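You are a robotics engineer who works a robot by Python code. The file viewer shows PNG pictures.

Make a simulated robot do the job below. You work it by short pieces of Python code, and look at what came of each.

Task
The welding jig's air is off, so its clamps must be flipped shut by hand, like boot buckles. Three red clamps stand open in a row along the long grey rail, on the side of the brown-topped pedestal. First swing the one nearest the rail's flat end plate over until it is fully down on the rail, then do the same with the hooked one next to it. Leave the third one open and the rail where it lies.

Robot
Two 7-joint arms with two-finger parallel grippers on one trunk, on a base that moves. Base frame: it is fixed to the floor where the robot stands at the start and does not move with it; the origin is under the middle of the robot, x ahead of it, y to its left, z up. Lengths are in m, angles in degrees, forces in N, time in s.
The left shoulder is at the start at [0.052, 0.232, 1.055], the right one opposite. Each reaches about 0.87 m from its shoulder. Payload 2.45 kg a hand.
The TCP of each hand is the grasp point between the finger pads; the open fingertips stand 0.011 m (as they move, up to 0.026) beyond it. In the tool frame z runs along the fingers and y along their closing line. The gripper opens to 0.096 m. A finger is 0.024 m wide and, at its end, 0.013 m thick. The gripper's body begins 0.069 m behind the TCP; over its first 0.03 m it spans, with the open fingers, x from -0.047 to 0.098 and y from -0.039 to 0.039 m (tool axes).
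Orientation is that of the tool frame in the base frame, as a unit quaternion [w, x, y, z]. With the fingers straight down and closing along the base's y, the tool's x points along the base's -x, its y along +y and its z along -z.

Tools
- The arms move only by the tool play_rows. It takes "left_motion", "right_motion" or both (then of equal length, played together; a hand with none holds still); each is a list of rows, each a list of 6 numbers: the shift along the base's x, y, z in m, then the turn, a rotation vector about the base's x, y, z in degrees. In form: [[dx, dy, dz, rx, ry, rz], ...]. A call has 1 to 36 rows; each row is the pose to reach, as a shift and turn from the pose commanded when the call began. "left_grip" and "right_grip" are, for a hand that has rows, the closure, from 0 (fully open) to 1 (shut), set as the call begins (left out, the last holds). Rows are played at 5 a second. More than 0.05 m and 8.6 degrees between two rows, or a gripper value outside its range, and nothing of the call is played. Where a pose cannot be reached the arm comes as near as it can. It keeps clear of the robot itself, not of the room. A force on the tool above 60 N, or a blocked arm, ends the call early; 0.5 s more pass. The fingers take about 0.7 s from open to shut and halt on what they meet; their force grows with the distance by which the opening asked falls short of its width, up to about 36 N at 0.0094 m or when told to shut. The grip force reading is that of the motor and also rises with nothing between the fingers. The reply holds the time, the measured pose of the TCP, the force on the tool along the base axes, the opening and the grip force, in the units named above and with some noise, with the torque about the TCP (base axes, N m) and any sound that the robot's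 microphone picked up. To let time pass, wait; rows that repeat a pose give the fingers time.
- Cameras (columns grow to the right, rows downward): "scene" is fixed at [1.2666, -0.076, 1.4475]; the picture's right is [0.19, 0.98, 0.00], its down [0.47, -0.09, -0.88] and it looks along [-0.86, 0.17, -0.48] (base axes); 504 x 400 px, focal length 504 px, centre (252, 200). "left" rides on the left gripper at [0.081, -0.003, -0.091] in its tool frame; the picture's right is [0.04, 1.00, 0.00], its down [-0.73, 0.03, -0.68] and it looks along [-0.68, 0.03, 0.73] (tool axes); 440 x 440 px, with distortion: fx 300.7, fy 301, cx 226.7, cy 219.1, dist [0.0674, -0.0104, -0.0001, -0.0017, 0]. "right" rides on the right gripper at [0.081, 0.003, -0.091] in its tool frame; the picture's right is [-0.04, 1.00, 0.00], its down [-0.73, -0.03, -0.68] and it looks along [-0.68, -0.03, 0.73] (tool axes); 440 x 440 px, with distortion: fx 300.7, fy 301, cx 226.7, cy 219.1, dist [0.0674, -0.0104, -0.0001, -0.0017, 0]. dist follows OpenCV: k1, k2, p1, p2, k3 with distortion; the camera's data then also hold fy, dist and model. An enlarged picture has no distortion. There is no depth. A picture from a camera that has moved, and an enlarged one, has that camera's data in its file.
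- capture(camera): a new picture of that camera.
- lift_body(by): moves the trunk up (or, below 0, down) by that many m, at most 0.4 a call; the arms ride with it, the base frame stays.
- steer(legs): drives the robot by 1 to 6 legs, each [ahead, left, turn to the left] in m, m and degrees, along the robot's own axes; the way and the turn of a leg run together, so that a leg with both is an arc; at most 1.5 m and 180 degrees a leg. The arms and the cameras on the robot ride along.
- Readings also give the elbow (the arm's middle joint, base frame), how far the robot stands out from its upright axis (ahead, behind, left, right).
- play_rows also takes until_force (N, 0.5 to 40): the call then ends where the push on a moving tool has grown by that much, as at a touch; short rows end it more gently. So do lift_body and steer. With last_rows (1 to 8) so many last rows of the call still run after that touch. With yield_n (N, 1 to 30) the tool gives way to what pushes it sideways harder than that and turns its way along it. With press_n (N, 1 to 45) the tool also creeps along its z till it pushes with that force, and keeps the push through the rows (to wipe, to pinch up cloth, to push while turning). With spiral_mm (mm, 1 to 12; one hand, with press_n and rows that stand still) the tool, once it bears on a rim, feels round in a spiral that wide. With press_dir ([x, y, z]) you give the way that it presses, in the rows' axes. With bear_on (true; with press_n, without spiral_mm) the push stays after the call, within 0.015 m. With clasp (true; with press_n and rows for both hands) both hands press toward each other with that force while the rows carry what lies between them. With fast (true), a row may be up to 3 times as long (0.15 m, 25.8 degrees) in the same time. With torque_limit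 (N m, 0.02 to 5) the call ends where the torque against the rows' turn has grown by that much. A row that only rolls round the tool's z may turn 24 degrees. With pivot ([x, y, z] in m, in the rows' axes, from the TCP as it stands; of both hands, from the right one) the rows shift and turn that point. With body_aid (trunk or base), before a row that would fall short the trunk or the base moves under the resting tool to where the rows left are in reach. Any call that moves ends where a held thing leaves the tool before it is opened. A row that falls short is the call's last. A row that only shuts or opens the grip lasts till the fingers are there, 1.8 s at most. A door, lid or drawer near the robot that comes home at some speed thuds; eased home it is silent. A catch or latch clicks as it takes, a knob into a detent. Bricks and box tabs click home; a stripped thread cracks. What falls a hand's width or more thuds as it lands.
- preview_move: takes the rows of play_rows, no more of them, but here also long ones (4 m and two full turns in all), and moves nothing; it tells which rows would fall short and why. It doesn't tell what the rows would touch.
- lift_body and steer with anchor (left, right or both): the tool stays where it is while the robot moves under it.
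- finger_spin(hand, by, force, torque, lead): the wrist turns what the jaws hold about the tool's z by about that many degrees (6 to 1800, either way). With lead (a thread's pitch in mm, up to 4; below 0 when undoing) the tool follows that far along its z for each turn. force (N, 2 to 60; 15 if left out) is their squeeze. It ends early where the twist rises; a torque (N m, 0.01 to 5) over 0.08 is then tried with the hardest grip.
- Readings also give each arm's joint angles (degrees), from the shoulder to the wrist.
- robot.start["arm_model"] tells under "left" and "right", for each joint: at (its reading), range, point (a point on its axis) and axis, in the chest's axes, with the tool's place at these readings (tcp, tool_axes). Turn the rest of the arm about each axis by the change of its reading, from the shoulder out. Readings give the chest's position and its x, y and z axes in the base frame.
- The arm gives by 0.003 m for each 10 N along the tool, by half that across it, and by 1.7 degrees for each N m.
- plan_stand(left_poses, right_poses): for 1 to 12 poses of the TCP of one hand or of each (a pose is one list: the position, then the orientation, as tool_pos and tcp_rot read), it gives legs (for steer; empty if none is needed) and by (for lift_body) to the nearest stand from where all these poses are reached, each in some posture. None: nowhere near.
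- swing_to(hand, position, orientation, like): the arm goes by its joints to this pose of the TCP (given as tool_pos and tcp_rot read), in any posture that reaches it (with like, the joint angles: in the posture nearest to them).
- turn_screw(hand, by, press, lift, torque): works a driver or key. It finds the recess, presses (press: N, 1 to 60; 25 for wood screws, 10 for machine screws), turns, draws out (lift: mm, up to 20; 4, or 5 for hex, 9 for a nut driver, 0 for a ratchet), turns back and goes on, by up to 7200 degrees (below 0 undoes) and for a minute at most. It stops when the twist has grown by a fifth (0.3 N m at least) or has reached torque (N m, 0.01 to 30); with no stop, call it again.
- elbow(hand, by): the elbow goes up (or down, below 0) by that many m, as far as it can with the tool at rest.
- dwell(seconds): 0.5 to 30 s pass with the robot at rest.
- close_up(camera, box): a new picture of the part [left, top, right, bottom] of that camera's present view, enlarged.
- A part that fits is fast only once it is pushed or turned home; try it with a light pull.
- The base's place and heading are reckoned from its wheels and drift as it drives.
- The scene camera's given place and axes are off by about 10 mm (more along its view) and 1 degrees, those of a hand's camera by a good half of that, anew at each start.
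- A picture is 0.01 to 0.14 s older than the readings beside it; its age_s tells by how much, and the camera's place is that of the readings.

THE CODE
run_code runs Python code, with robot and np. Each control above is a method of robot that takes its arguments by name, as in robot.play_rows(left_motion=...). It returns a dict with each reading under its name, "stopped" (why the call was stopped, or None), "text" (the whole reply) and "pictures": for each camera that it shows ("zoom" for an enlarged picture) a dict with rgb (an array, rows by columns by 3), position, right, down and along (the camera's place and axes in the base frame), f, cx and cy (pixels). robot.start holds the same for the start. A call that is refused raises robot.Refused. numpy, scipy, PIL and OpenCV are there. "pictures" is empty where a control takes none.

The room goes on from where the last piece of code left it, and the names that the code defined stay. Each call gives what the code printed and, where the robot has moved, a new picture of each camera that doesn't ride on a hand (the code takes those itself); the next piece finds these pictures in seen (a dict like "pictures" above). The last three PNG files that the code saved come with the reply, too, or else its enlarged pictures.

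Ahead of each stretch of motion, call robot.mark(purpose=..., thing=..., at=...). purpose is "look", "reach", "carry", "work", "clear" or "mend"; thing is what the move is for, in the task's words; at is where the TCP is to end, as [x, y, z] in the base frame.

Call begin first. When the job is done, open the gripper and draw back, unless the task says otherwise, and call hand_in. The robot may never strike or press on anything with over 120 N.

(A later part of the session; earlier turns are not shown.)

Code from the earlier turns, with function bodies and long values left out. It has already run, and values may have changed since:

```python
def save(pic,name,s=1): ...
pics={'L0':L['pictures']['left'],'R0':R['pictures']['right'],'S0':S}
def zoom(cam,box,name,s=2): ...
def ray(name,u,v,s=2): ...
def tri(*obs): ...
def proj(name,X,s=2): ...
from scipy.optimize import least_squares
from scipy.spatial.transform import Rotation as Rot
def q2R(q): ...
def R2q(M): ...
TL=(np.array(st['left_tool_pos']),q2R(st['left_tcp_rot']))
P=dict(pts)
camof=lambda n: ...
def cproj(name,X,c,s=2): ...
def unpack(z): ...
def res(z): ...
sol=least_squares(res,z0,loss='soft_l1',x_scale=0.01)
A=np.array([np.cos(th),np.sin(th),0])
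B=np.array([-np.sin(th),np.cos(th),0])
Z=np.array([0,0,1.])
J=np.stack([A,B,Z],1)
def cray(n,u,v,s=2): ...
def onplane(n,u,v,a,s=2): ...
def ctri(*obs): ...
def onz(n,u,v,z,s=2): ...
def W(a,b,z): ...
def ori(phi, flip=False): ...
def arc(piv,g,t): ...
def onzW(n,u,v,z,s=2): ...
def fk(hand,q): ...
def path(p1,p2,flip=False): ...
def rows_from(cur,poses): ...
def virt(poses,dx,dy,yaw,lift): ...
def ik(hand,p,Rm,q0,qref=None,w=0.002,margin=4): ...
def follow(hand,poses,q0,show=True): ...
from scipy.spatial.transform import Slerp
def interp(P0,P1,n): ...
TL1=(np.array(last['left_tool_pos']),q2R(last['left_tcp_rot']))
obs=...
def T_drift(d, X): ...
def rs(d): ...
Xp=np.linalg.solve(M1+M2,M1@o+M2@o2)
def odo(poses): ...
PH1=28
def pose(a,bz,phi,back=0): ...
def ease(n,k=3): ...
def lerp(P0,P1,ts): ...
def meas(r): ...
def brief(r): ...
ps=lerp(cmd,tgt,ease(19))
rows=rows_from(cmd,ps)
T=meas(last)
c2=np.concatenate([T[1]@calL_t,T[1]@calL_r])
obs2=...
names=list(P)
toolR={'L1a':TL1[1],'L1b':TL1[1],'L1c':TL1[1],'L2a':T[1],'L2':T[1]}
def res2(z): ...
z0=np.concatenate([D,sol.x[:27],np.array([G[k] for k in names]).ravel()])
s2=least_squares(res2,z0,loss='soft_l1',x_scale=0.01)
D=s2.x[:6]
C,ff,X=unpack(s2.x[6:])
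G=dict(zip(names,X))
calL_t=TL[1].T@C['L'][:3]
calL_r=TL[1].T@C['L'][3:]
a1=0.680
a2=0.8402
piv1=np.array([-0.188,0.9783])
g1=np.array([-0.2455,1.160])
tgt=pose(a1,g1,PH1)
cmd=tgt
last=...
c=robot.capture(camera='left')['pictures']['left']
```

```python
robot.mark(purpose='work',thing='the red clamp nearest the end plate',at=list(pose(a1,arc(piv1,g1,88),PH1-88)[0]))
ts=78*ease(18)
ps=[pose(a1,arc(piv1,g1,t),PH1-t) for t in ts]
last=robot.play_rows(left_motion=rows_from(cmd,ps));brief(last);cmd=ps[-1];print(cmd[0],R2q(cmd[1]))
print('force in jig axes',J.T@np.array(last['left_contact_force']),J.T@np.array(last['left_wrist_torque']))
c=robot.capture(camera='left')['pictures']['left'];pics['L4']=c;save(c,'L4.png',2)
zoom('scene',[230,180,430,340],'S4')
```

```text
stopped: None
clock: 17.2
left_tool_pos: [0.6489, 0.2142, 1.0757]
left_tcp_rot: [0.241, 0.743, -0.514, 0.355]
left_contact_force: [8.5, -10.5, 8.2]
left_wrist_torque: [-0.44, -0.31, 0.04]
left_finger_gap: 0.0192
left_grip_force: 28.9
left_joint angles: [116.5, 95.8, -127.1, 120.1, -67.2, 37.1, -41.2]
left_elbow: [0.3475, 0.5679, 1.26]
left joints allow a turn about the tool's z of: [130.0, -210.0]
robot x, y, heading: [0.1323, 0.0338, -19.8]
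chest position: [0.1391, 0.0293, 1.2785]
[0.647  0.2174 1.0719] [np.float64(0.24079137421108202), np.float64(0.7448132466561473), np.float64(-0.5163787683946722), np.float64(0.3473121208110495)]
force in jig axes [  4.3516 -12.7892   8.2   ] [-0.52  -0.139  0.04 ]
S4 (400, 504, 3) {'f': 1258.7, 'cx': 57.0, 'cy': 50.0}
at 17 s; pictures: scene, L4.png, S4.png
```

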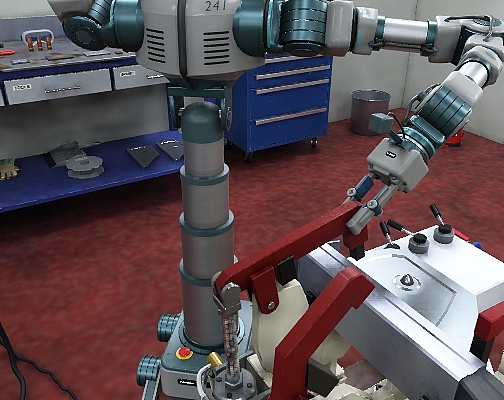

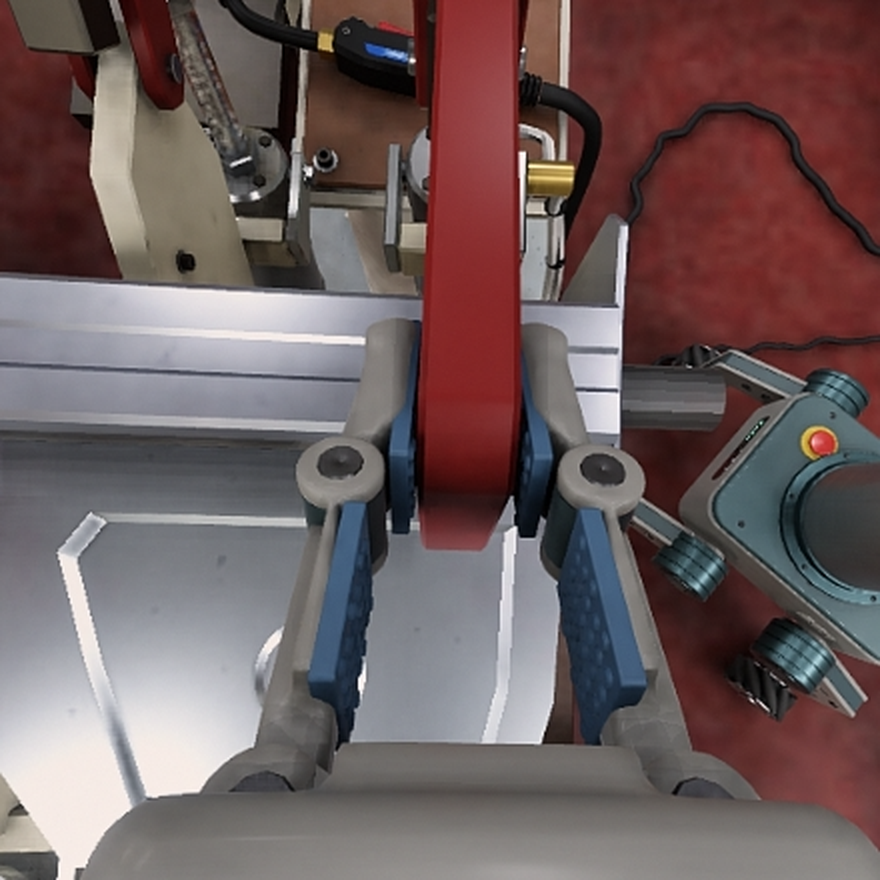

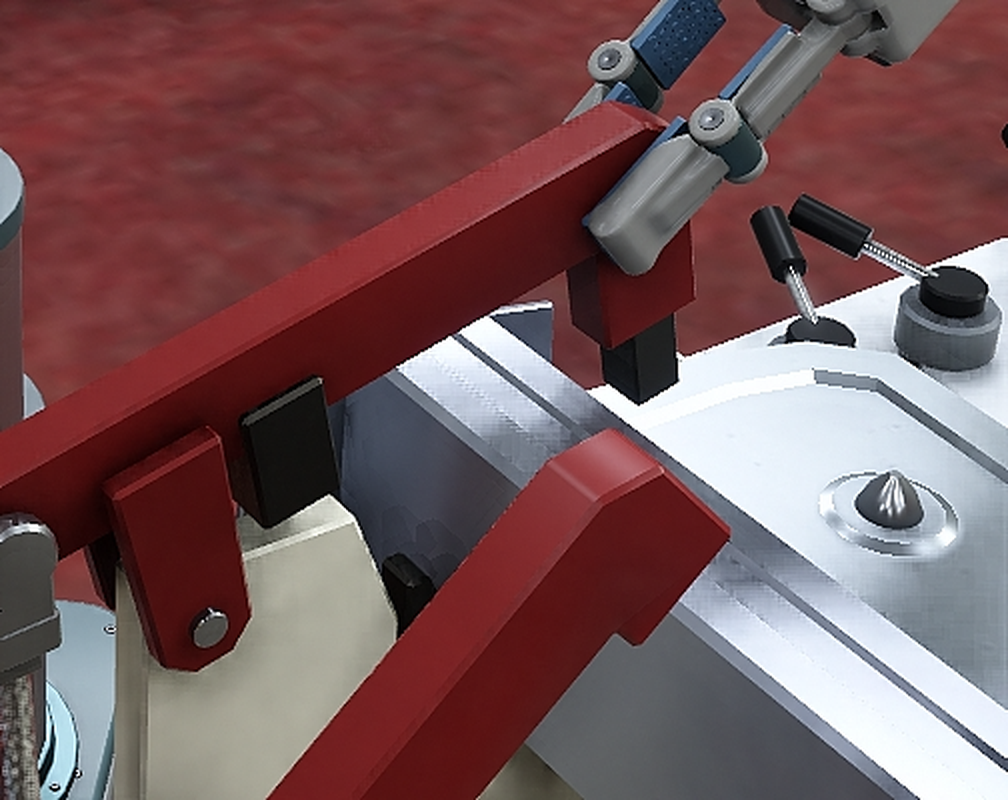

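```python
def ang_of(r,piv,g):
    p=np.array(r['left_tool_pos']);c0=np.array([0.75,0.1,1.05]);p=Rot.from_rotvec(D[3:]).inv().apply(p-D[:3]-c0)+c0
    j=J.T@p;v=j[1:]-piv;v0=g-piv
    t=np.degrees(np.arctan2(v[0],v[1])-np.arctan2(v0[0],v0[1]));f=J.T@np.array(r.get('left_mean force',r['left_contact_force']));u=v/np.linalg.norm(v)
    print('jig',j,'angle %.1f'%t,'dr %.4f'%(np.linalg.norm(v)-np.linalg.norm(v0)),'F axial %.1f radial %.1f tangential %.1f'%(f[0],f[1:]@u,f[1:]@[u[1],-u[0]]))
    return t
ang_of(last,piv1,g1)
g1b=piv1+(g1-piv1)*(1-0.001/0.19)
ts=np.arange(79.5,95.1,1.5)
ps=[pose(a1+0.0007,arc(piv1,g1b,t),PH1-t) for t in ts]
last=robot.play_rows(left_motion=rows_from(cmd,ps),until_force=15);brief(last)
ang_of(last,piv1,g1)
c=robot.capture(camera='left')['pictures']['left'];pics['L5']=c;save(c,'L5.png',2)
zoom('scene',[230,200,400,335],'S5')
```

```text
jig [ 0.6807 -0.0259  1.0761] angle 76.5 dr -0.0013 F axial 4.4 radial -6.7 tangential -13.6
stopped: stopped in row 11 (left hand): the force on the tool changed by as much as was asked; the commanded pose now lies on the row's line, as far along as the tool got
clock: 19.9
left_tool_pos: [0.6438, 0.2298, 1.0339]
left_tcp_rot: [0.303, 0.694, -0.479, 0.444]
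left_contact_force: [2.8, -2.6, -1.7]
left_wrist_torque: [0.12, 0.09, -0.02]
left_finger_gap: 0.0192
left_grip_force: 28.5
left_joint angles: [105.9, 97.5, -131.2, 115.1, -25.0, 25.8, -90.6]
left_elbow: [0.333, 0.5723, 1.2522]
left joints allow a turn about the tool's z of: [90.0, -270.0]
robot x, y, heading: [0.1323, 0.034, -19.8]
chest position: [0.1389, 0.0326, 1.277]
stopped in row 11 (left hand): the force on the tool changed by as much as was asked; the commanded pose now lies on the row's line, as far along as the tool got
jig [ 0.6814 -0.0095  1.0343] angle 90.1 dr -0.0035 F axial 1.7 radial -3.8 tangential 0.6
S5 (400, 504, 3) {'f': 1491.8, 'cx': 65.3, 'cy': -0.0}
at 20 s; pictures: scene, L5.png, S5.png
```

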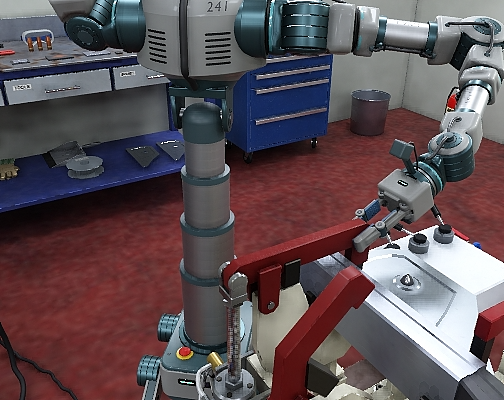

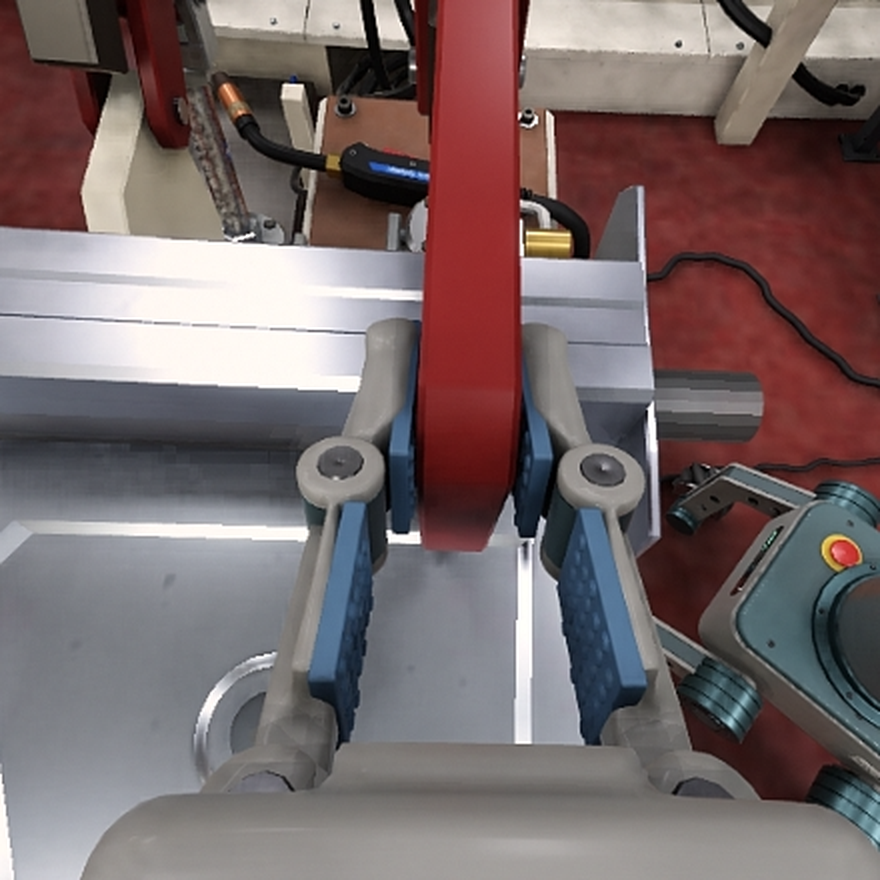

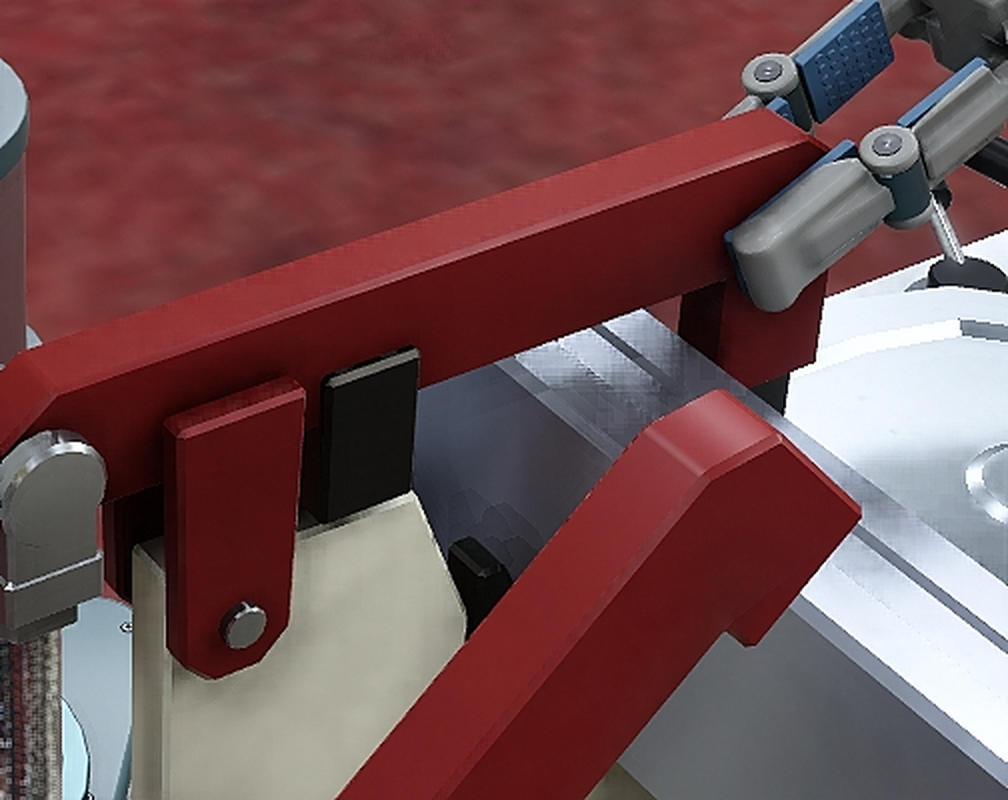

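```python
for n,u,v in [('S5',60,397),('S5',806,148),('S5',420,385),('S5',720,280),('S5',110,497),('S5',328,520),('S5',410,490),('S5',813,362)]: print(u,v,onplane(n,u,v,a1+0.01))
zoom('scene',[270,262,320,302],'S5b')
piv2=np.array([-0.2197,0.923]);g2=np.array([-0.196,1.101])
print('c2 closed grasp',arc(piv2,g2,42),arc(piv2,g2,45))
cmd=meas(last)
def bez(Pa,Pb,ctrl,ts):
    pts_=[Pa[0]]+ctrl+[Pb[0]];out=[]
    for (p,Rm),t in zip(lerp(Pa,Pb,ts),ts):
        q=[np.array(x) for x in pts_]
        while len(q)>1: q=[q[i]*(1-t)+q[i+1]*t for i in range(len(q)-1)]
        out.append((q[0],Rm))
    return out
for PH2 in (0,5,10):
    pre=pose(a2,g2,PH2,0.05)
    ps=bez(cmd,pre,[cmd[0]+0.10*Z+0.015*B,pre[0]+0.06*Z-0.05*A+0.04*B],ease(14))
    full=ps+[pose(a2,arc(piv2,g2,t),PH2-t) for t in (0,15,30,45)]
    print(PH2,robot.preview_move(left_motion=rows_from(cmd,full))['text'])
for p,Rm in ps: print(J.T@p,J.T@(p+0.025*Rm[:,2]))
```

```text
60 397 [ 0.69   -0.2326  1.0541]
806 148 [ 0.69   -0.0084  1.051 ]
420 385 [ 0.69   -0.1303  1.0202]
720 280 [ 0.69   -0.0334  1.0184]
110 497 [ 0.69   -0.2194  1.0208]
328 520 [ 0.69   -0.1564  0.9889]
410 490 [ 0.69   -0.1314  0.9883]
813 362 [0.69   0.0051 0.9785]
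S5b (400, 504, 3) {'f': 5034.8, 'cx': -178.0, 'cy': -620.0}
c2 closed grasp [-0.083   1.0394] [-0.0771  1.0321]
0 every row is in reach
5 every row is in reach
10 every row is in reach
[ 0.6838 -0.0058  1.0422] [ 0.6841 -0.0281  1.0308]
[ 0.6857 -0.0065  1.0583] [ 0.6861 -0.0279  1.0454]
[ 0.6919 -0.013   1.0814] [ 0.6922 -0.0329  1.0662]
[ 0.7015 -0.025   1.1027] [ 0.7018 -0.0431  1.0854]
[ 0.7139 -0.0414  1.1218] [ 0.7142 -0.0575  1.1026]
[ 0.7285 -0.0612  1.1383] [ 0.7287 -0.075   1.1175]
[ 0.7448 -0.0831  1.1519] [ 0.745  -0.0947  1.1298]
[ 0.7621 -0.1062  1.1622] [ 0.7622 -0.1153  1.1389]
[ 0.7798 -0.1294  1.1688] [ 0.7799 -0.1358  1.1446]
[ 0.7974 -0.1515  1.1712] [ 0.7975 -0.1553  1.1465]
[ 0.8143 -0.1715  1.1691] [ 0.8143 -0.1726  1.1442]
[ 0.8298 -0.1883  1.1622] [ 0.8299 -0.1867  1.1373]
[ 0.8392 -0.1972  1.1547] [ 0.8392 -0.1938  1.1299]
[ 0.8435 -0.2008  1.15  ] [ 0.8435 -0.1965  1.1253]
at 20 s; pictures: scene, S5b.png
```

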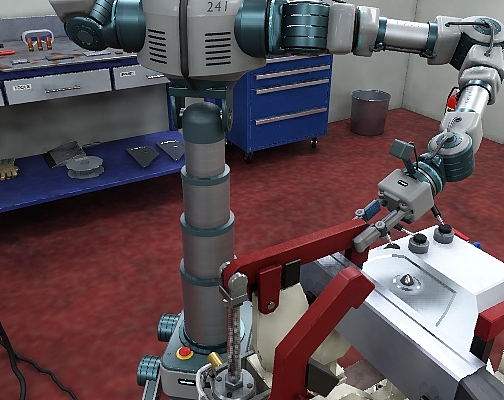

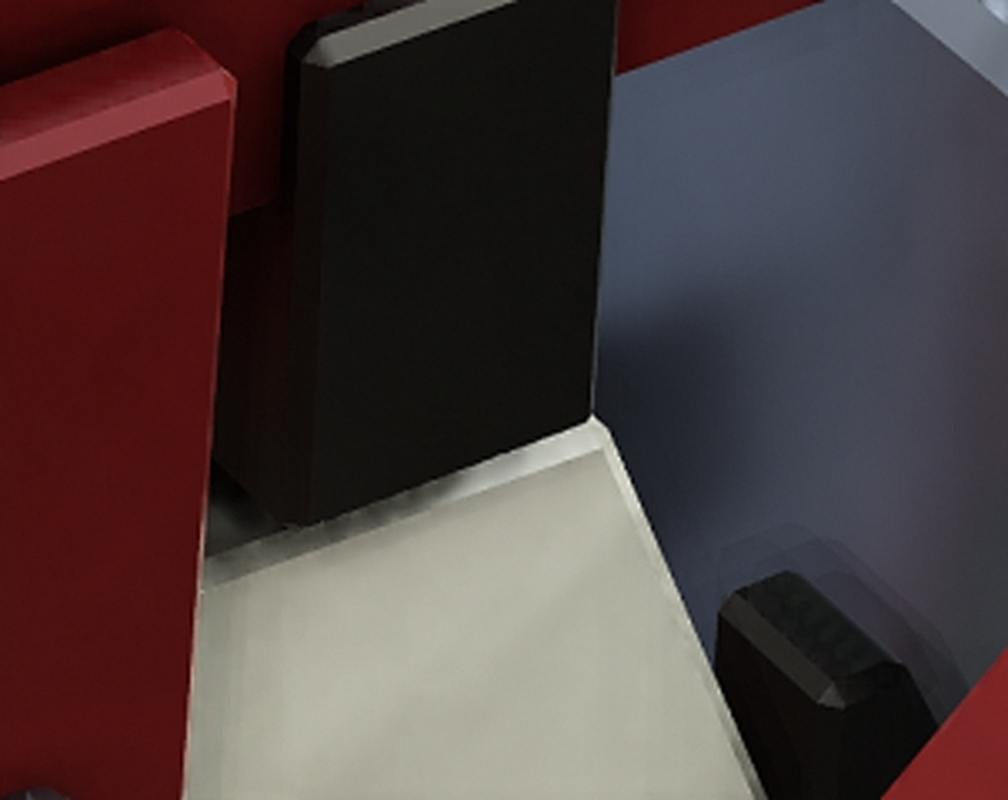

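```python
PH2=5
robot.mark(purpose='clear',thing='the red clamp nearest the end plate',at=list(cmd[0]))
last=robot.play_rows(left_motion=[[0]*6],left_grip=0.4);brief(last)
cmd=meas(last)
pre=pose(a2,g2,PH2,0.055)
ps=bez(cmd,pre,[cmd[0]+0.10*Z+0.015*B,pre[0]+0.065*Z-0.05*A+0.04*B],ease(13))
robot.mark(purpose='reach',thing='the hooked red clamp',at=list(pose(a2,g2,PH2)[0]))
if last['left_finger_gap']>0.05:
    last=robot.play_rows(left_motion=rows_from(cmd,ps));brief(last);cmd=pre;print(pre[0])
c=robot.capture(camera='left')['pictures']['left'];pics['L6']=c;save(c,'L6.png',2)
T=meas(last);c2=np.concatenate([T[1]@calL_t,T[1]@calL_r])
zoom('left',[140,100,320,280],'L6a')
for k in ['c2 ch near-left','c2 ch near-right','c2 ch far-right','c2 ch far-left','c2 knee near']: print(k,cproj('L6a',T_drift(D,G[k]),c2))
zoom('scene',[210,190,400,340],'S6')
```

```text
stopped: None
clock: 21.5
left_tool_pos: [0.6423, 0.2277, 1.0359]
left_tcp_rot: [0.303, 0.694, -0.48, 0.443]
left_contact_force: [0.3, -0.4, 0.0]
left_mean force: [0.42, -0.05, 0.38]
left_wrist_torque: [-0.03, 0.05, 0.0]
left_finger_gap: 0.0581
left_grip_force: 0.0
left_joint angles: [105.7, 97.2, -131.0, 115.4, -25.3, 25.3, -90.0]
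left_elbow: [0.3327, 0.5723, 1.2504]
left joints allow a turn about the tool's z of: [90.0, -270.0]
robot x, y, heading: [0.1323, 0.0338, -19.8]
chest position: [0.1388, 0.0318, 1.2767]
stopped: None
clock: 24.5
left_tool_pos: [0.8624, 0.1089, 1.1569]
left_tcp_rot: [-0.02, 0.822, -0.567, -0.039]
left_contact_force: [-0.5, 0.1, -0.5]
left_wrist_torque: [0.03, 0.03, 0.02]
left_finger_gap: 0.0581
left_grip_force: 0.0
left_joint angles: [102.3, 18.8, -107.5, 27.1, -75.9, 97.7, -42.7]
left_elbow: [0.5686, 0.209, 1.3366]
left joints allow a turn about the tool's z of: [130.0, -210.0]
robot x, y, heading: [0.1324, 0.0338, -19.8]
chest position: [0.1405, 0.0299, 1.276]
[0.8596 0.1064 1.1555]
L6a (440, 440, 3) {'f': 739.6, 'cx': 211.5, 'cy': 290.2}
c2 ch near-left [532.9933 399.9767]
c2 ch near-right [519.7139 526.0379]
c2 ch far-right [374.0599 526.635 ]
c2 ch far-left [378.092  400.4031]
c2 knee near [ 571.6274 -667.5522]
S6 (400, 504, 3) {'f': 1335.5, 'cx': 111.4, 'cy': 27.6}
at 24 s; pictures: scene, L6.png, L6a.png, S6.png
```

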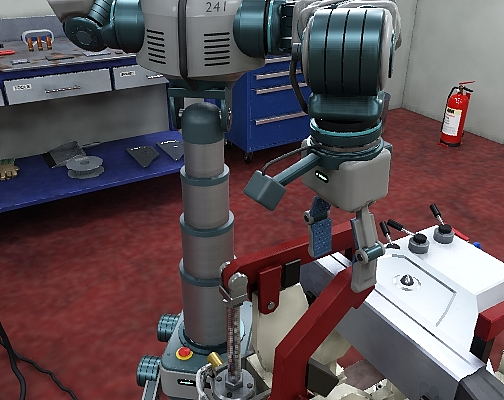

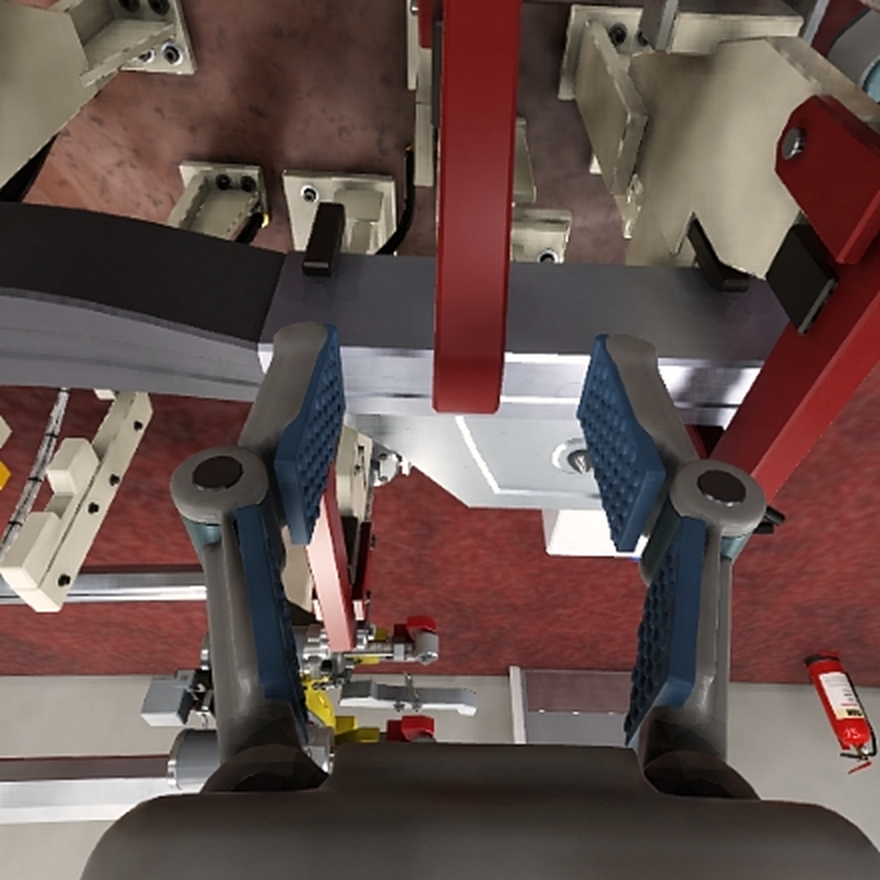

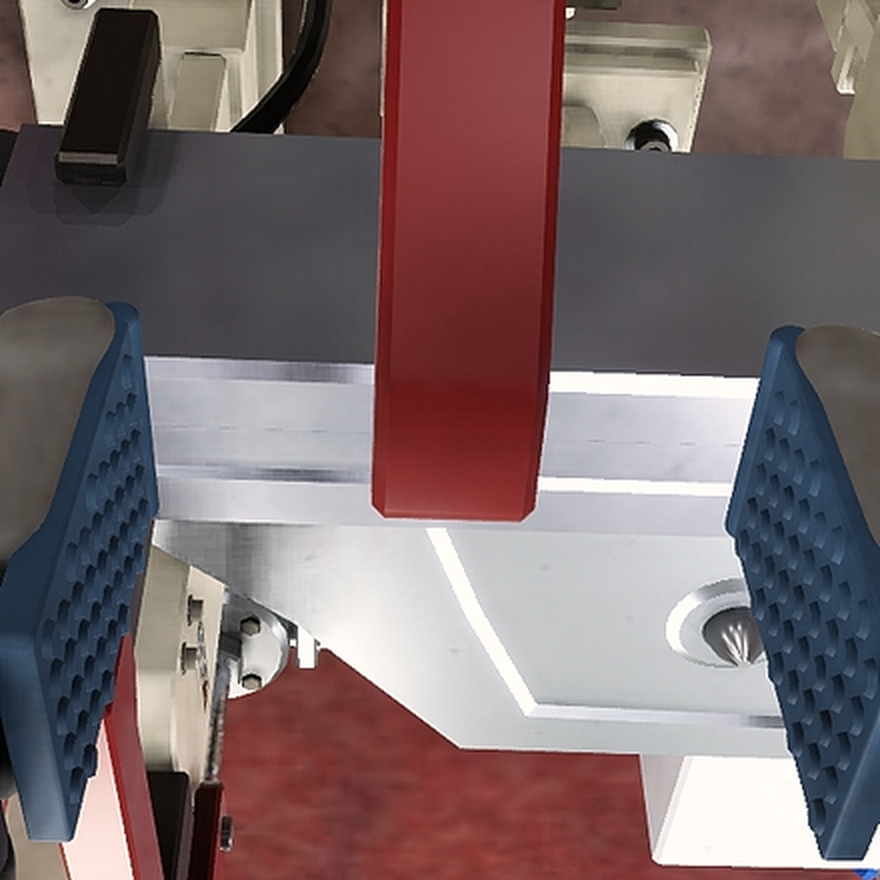

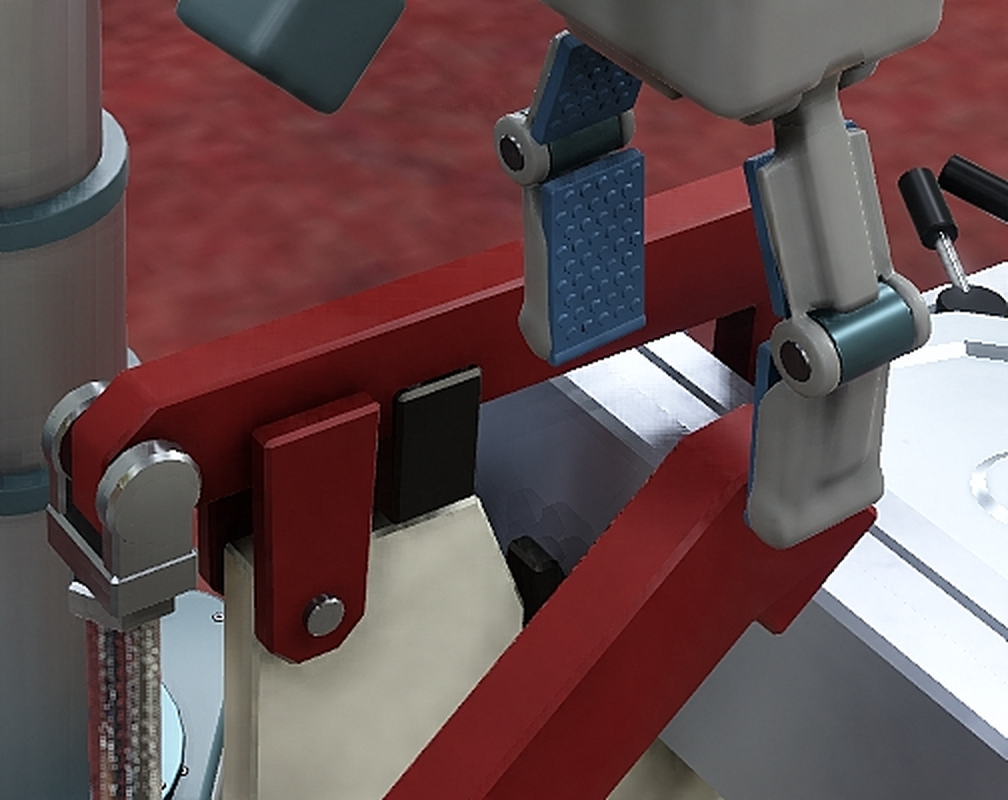

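```python
a2=0.8395
cmd=meas(last)
tgt=pose(a2,g2,PH2)
last=robot.play_rows(left_motion=rows_from(cmd,lerp(cmd,tgt,ease(5,2))));brief(last);cmd=tgt;print(tgt[0])
if last['stopped'] is None and np.linalg.norm(last['left_contact_force'])<4:
    last=robot.play_rows(left_motion=[[0]*6],left_grip=0.88);brief(last)
ang_of(last,piv2,g2)
c=robot.capture(camera='left')['pictures']['left'];pics['L7']=c;save(c,'L7.png',2)
```

```text
stopped: None
clock: 26.5
left_tool_pos: [0.8544, 0.111, 1.1011]
left_tcp_rot: [-0.029, 0.822, -0.568, -0.033]
left_contact_force: [-0.5, -0.5, 0.3]
left_wrist_torque: [-0.01, 0.01, 0.01]
left_finger_gap: 0.0581
left_grip_force: 0.0
left_joint angles: [99.5, 25.2, -108.0, 41.1, -77.4, 90.5, -35.3]
left_elbow: [0.5722, 0.2508, 1.3176]
left joints allow a turn about the tool's z of: [130.0, -210.0]
robot x, y, heading: [0.1323, 0.0338, -19.8]
chest position: [0.1407, 0.0302, 1.276]
[0.8573 0.1106 1.1007]
stopped: None
clock: 27.5
left_tool_pos: [0.8569, 0.1134, 1.1019]
left_tcp_rot: [-0.029, 0.821, -0.569, -0.032]
left_contact_force: [6.4, 0.8, 2.5]
left_mean force: [2.91, 0.82, 0.93]
left_wrist_torque: [0.01, -0.04, -0.22]
left_finger_gap: 0.0193
left_grip_force: 27.9
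left_joint angles: [99.5, 24.9, -107.9, 40.2, -77.5, 90.7, -36.1]
left_elbow: [0.5737, 0.244, 1.3183]
left joints allow a turn about the tool's z of: [130.0, -210.0]
robot x, y, heading: [0.1324, 0.0339, -19.8]
chest position: [0.1415, 0.0317, 1.2769]
jig [ 0.8401 -0.1933  1.1022] angle 0.8 dr 0.0015 F axial 3.0 radial 0.9 tangential -0.4
at 28 s; pictures: scene, L7.png
```

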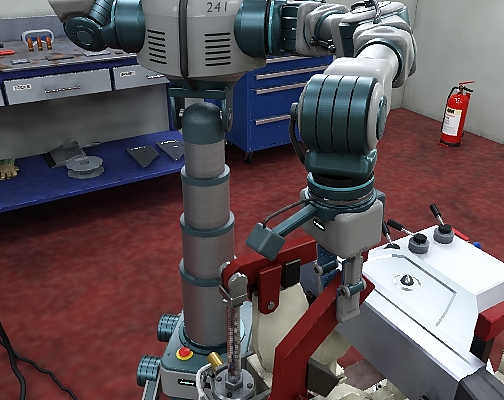

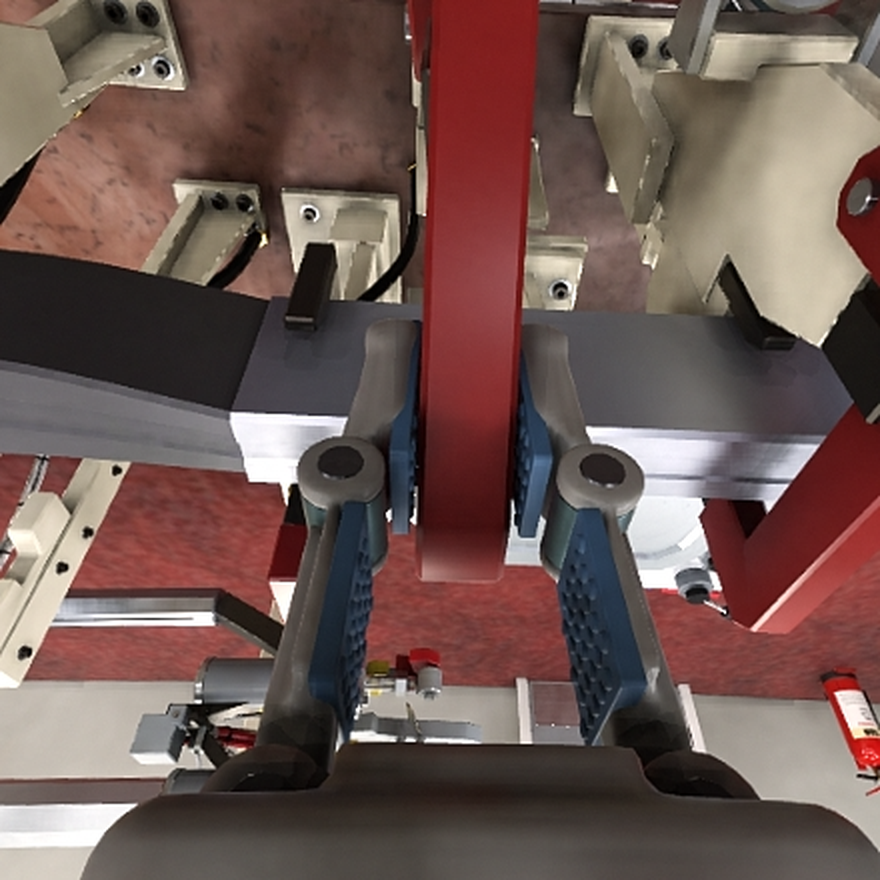

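```python
robot.mark(purpose='work',thing='the hooked red clamp',at=list(pose(a2,arc(piv2,g2,42.5),PH2-42.5)[0]))
ts=35*ease(9)
ps=[pose(a2+0.001,arc(piv2,g2,t),PH2-t) for t in ts]
last=robot.play_rows(left_motion=rows_from(cmd,ps));brief(last);cmd=ps[-1]
t_now=ang_of(last,piv2,g2)
if last['stopped'] is None and np.linalg.norm(last['left_contact_force'])<28:
    ts=np.arange(36.5,50.1,1.5)
    ps=[pose(a2+0.001,arc(piv2,g2,t),PH2-t) for t in ts]
    last=robot.play_rows(left_motion=rows_from(cmd,ps),until_force=15);brief(last)
    ang_of(last,piv2,g2)
c=robot.capture(camera='left')['pictures']['left'];pics['L8']=c;save(c,'L8.png',2)
zoom('scene',[280,250,470,400],'S8')
```

```text
stopped: None
clock: 29.7
left_tool_pos: [0.8259, 0.1978, 1.0598]
left_tcp_rot: [0.147, 0.791, -0.548, 0.23]
left_contact_force: [13.2, -10.1, 8.4]
left_wrist_torque: [-0.5, -0.37, 0.04]
left_finger_gap: 0.0193
left_grip_force: 28.5
left_joint angles: [92.8, 62.9, -99.8, 78.4, -67.8, 56.5, -41.6]
left_elbow: [0.5029, 0.4559, 1.2798]
left joints allow a turn about the tool's z of: [130.0, -230.0]
robot x, y, heading: [0.1323, 0.0338, -19.8]
chest position: [0.1404, 0.0292, 1.2754]
jig [ 0.8407 -0.1033  1.0601] angle 32.7 dr 0.0003 F axial 8.9 radial -2.7 tangential -16.1
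stopped: stopped in row 10 (left hand): the force on the tool changed by as much as was asked; the commanded pose now lies on the row's line, as far along as the tool got
clock: 32.4
left_tool_pos: [0.8171, 0.2233, 1.0329]
left_tcp_rot: [0.215, 0.759, -0.525, 0.32]
left_contact_force: [0.8, -2.4, 0.1]
left_wrist_torque: [-0.23, -0.07, -0.07]
left_finger_gap: 0.0193
left_grip_force: 28.1
left_joint angles: [81.1, 69.5, -93.4, 79.4, -52.8, 45.7, -59.1]
left_elbow: [0.474, 0.4875, 1.252]
left joints allow a turn about the tool's z of: [110.0, -250.0]
robot x, y, heading: [0.1321, 0.0341, -19.8]
chest position: [0.1405, 0.0317, 1.2764]
stopped in row 10 (left hand): the force on the tool changed by as much as was asked; the commanded pose now lies on the row's line, as far along as the tool got
jig [ 0.8414 -0.0763  1.0333] angle 44.8 dr 0.0013 F axial -0.1 radial -1.9 tangential -1.6
S8 (400, 504, 3) {'f': 1335.5, 'cx': -74.3, 'cy': -130.5}
at 32 s; pictures: scene, L8.png, S8.png
```

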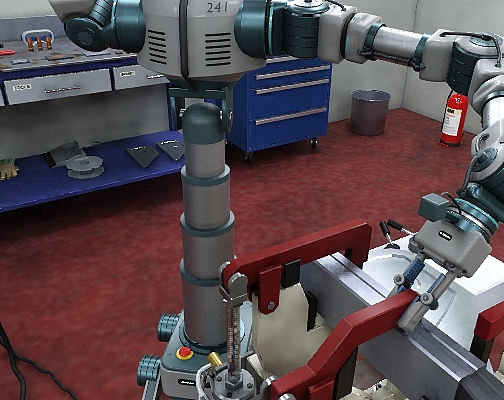

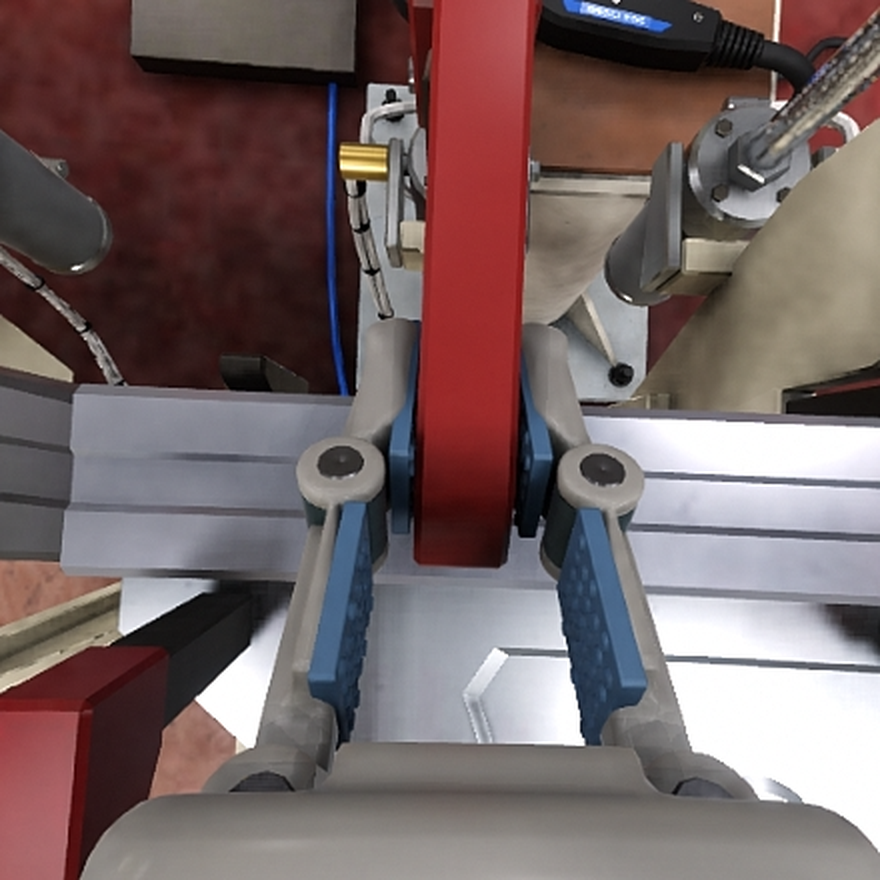

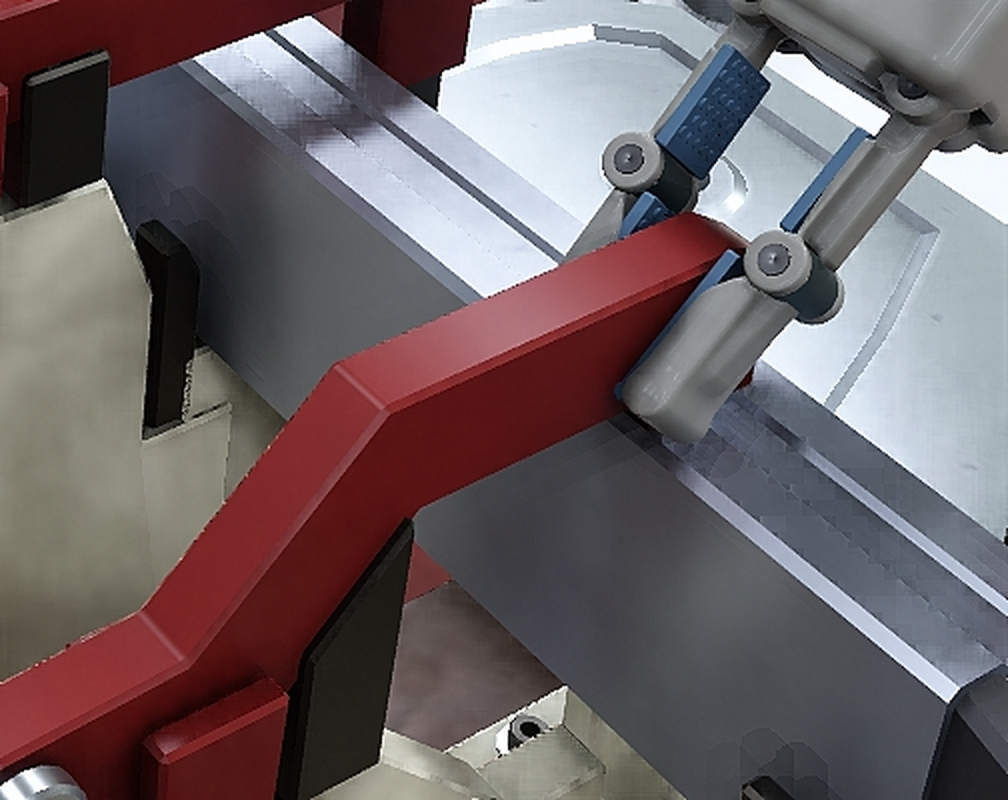

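```python
for n,u,v in [('S8',388,413),('S8',700,276),('S8',416,510),('S8',612,420),('S8',748,388),('S8',188,667),('S8',0,745),('S8',378,762),('S8',310,797)]: print(u,v,onplane(n,u,v,0.8402+0.01))
print('finger corner',onplane('S8',690,442,0.8402+0.018))
zoom('scene',[380,295,440,343],'S8b')
zoom('scene',[310,360,360,400],'S8c')
```

```text
388 413 [ 0.8502 -0.1739  1.0471]
700 276 [ 0.8502 -0.0775  1.0445]
416 510 [ 0.8502 -0.161   1.0122]
612 420 [ 0.8502 -0.0993  1.0102]
748 388 [ 0.8502 -0.0504  0.9976]
188 667 [ 0.8502 -0.2245  0.9979]
0 745 [ 0.8502 -0.2741  1.0028]
378 762 [ 0.8502 -0.1616  0.931 ]
310 797 [ 0.8502 -0.1828  0.9317]
finger corner [ 0.8582 -0.0796  1.0003]
S8b (400, 504, 3) {'f': 4195.6, 'cx': -1064.7, 'cy': -791.7}
S8c (400, 504, 3) {'f': 5034.8, 'cx': -578.0, 'cy': -1600.0}
at 32 s; pictures: S8b.png, S8c.png
```

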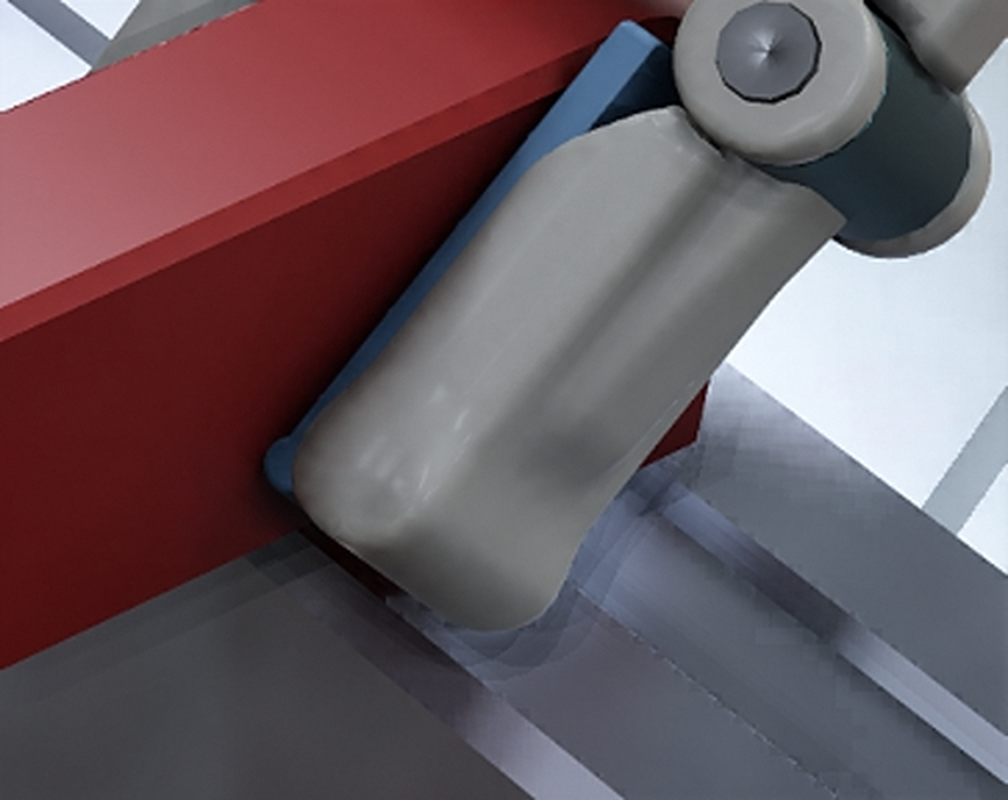

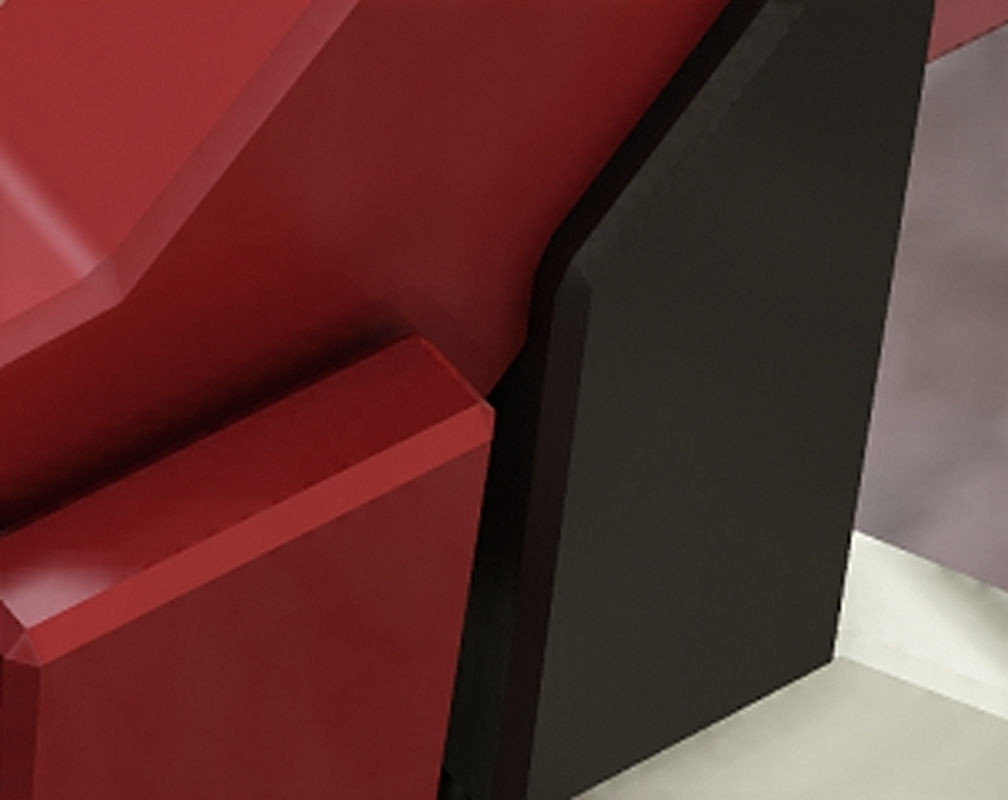

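```python
cmd=meas(last)
end=(cmd[0]+0.16*Z+0.05*B-0.06*A,cmd[1])
robot.mark(purpose='clear',thing='the hooked red clamp',at=list(end[0]))
last=robot.play_rows(left_motion=[[0]*6],left_grip=0.4);brief(last)
cmd=meas(last)
ps=bez(cmd,(end[0],cmd[1]),[cmd[0]+0.10*Z+0.03*B],ease(8))
rows=rows_from(cmd,ps);print(robot.preview_move(left_motion=rows)['text'])
if last['left_finger_gap']>0.05:
    last=robot.play_rows(left_motion=rows,left_grip=0.0);brief(last)
c=robot.capture(camera='left')['pictures']['left'];pics['L9']=c;save(c,'L9.png',2)
c=robot.capture(camera='right')['pictures']['right'];pics['R9']=c;save(c,'R9.png',2)
zoom('scene',[210,200,462,400],'S9')
```

```text
stopped: None
clock: 33.9
left_tool_pos: [0.8174, 0.2231, 1.033]
left_tcp_rot: [0.215, 0.759, -0.524, 0.322]
left_contact_force: [0.3, 0.0, -0.2]
left_mean force: [-0.05, -0.04, -0.24]
left_wrist_torque: [0.03, -0.01, -0.02]
left_finger_gap: 0.0582
left_grip_force: 0.1
left_joint angles: [81.2, 69.4, -93.3, 79.1, -52.7, 46.0, -59.1]
left_elbow: [0.475, 0.4868, 1.253]
left joints allow a turn about the tool's z of: [110.0, -250.0]
robot x, y, heading: [0.1323, 0.0338, -19.8]
chest position: [0.1399, 0.0325, 1.2758]
every row is in reach
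stopped: None
clock: 35.9
left_tool_pos: [0.743, 0.2507, 1.1919]
left_tcp_rot: [0.215, 0.759, -0.524, 0.321]
left_contact_force: [0.1, -0.6, -0.6]
left_wrist_torque: [0.0, -0.01, -0.01]
left_finger_gap: 0.0964
left_grip_force: 0.1
left_joint angles: [95.6, 83.4, -84.9, 98.2, -61.5, 62.4, -39.0]
left_elbow: [0.4102, 0.5368, 1.2854]
left joints allow a turn about the tool's z of: [130.0, -210.0]
robot x, y, heading: [0.1323, 0.0338, -19.8]
chest position: [0.1394, 0.0329, 1.2758]
S9 (400, 504, 3) {'f': 1007.0, 'cx': 84.0, 'cy': 0.0}
at 36 s; pictures: scene, L9.png, R9.png, S9.png
```

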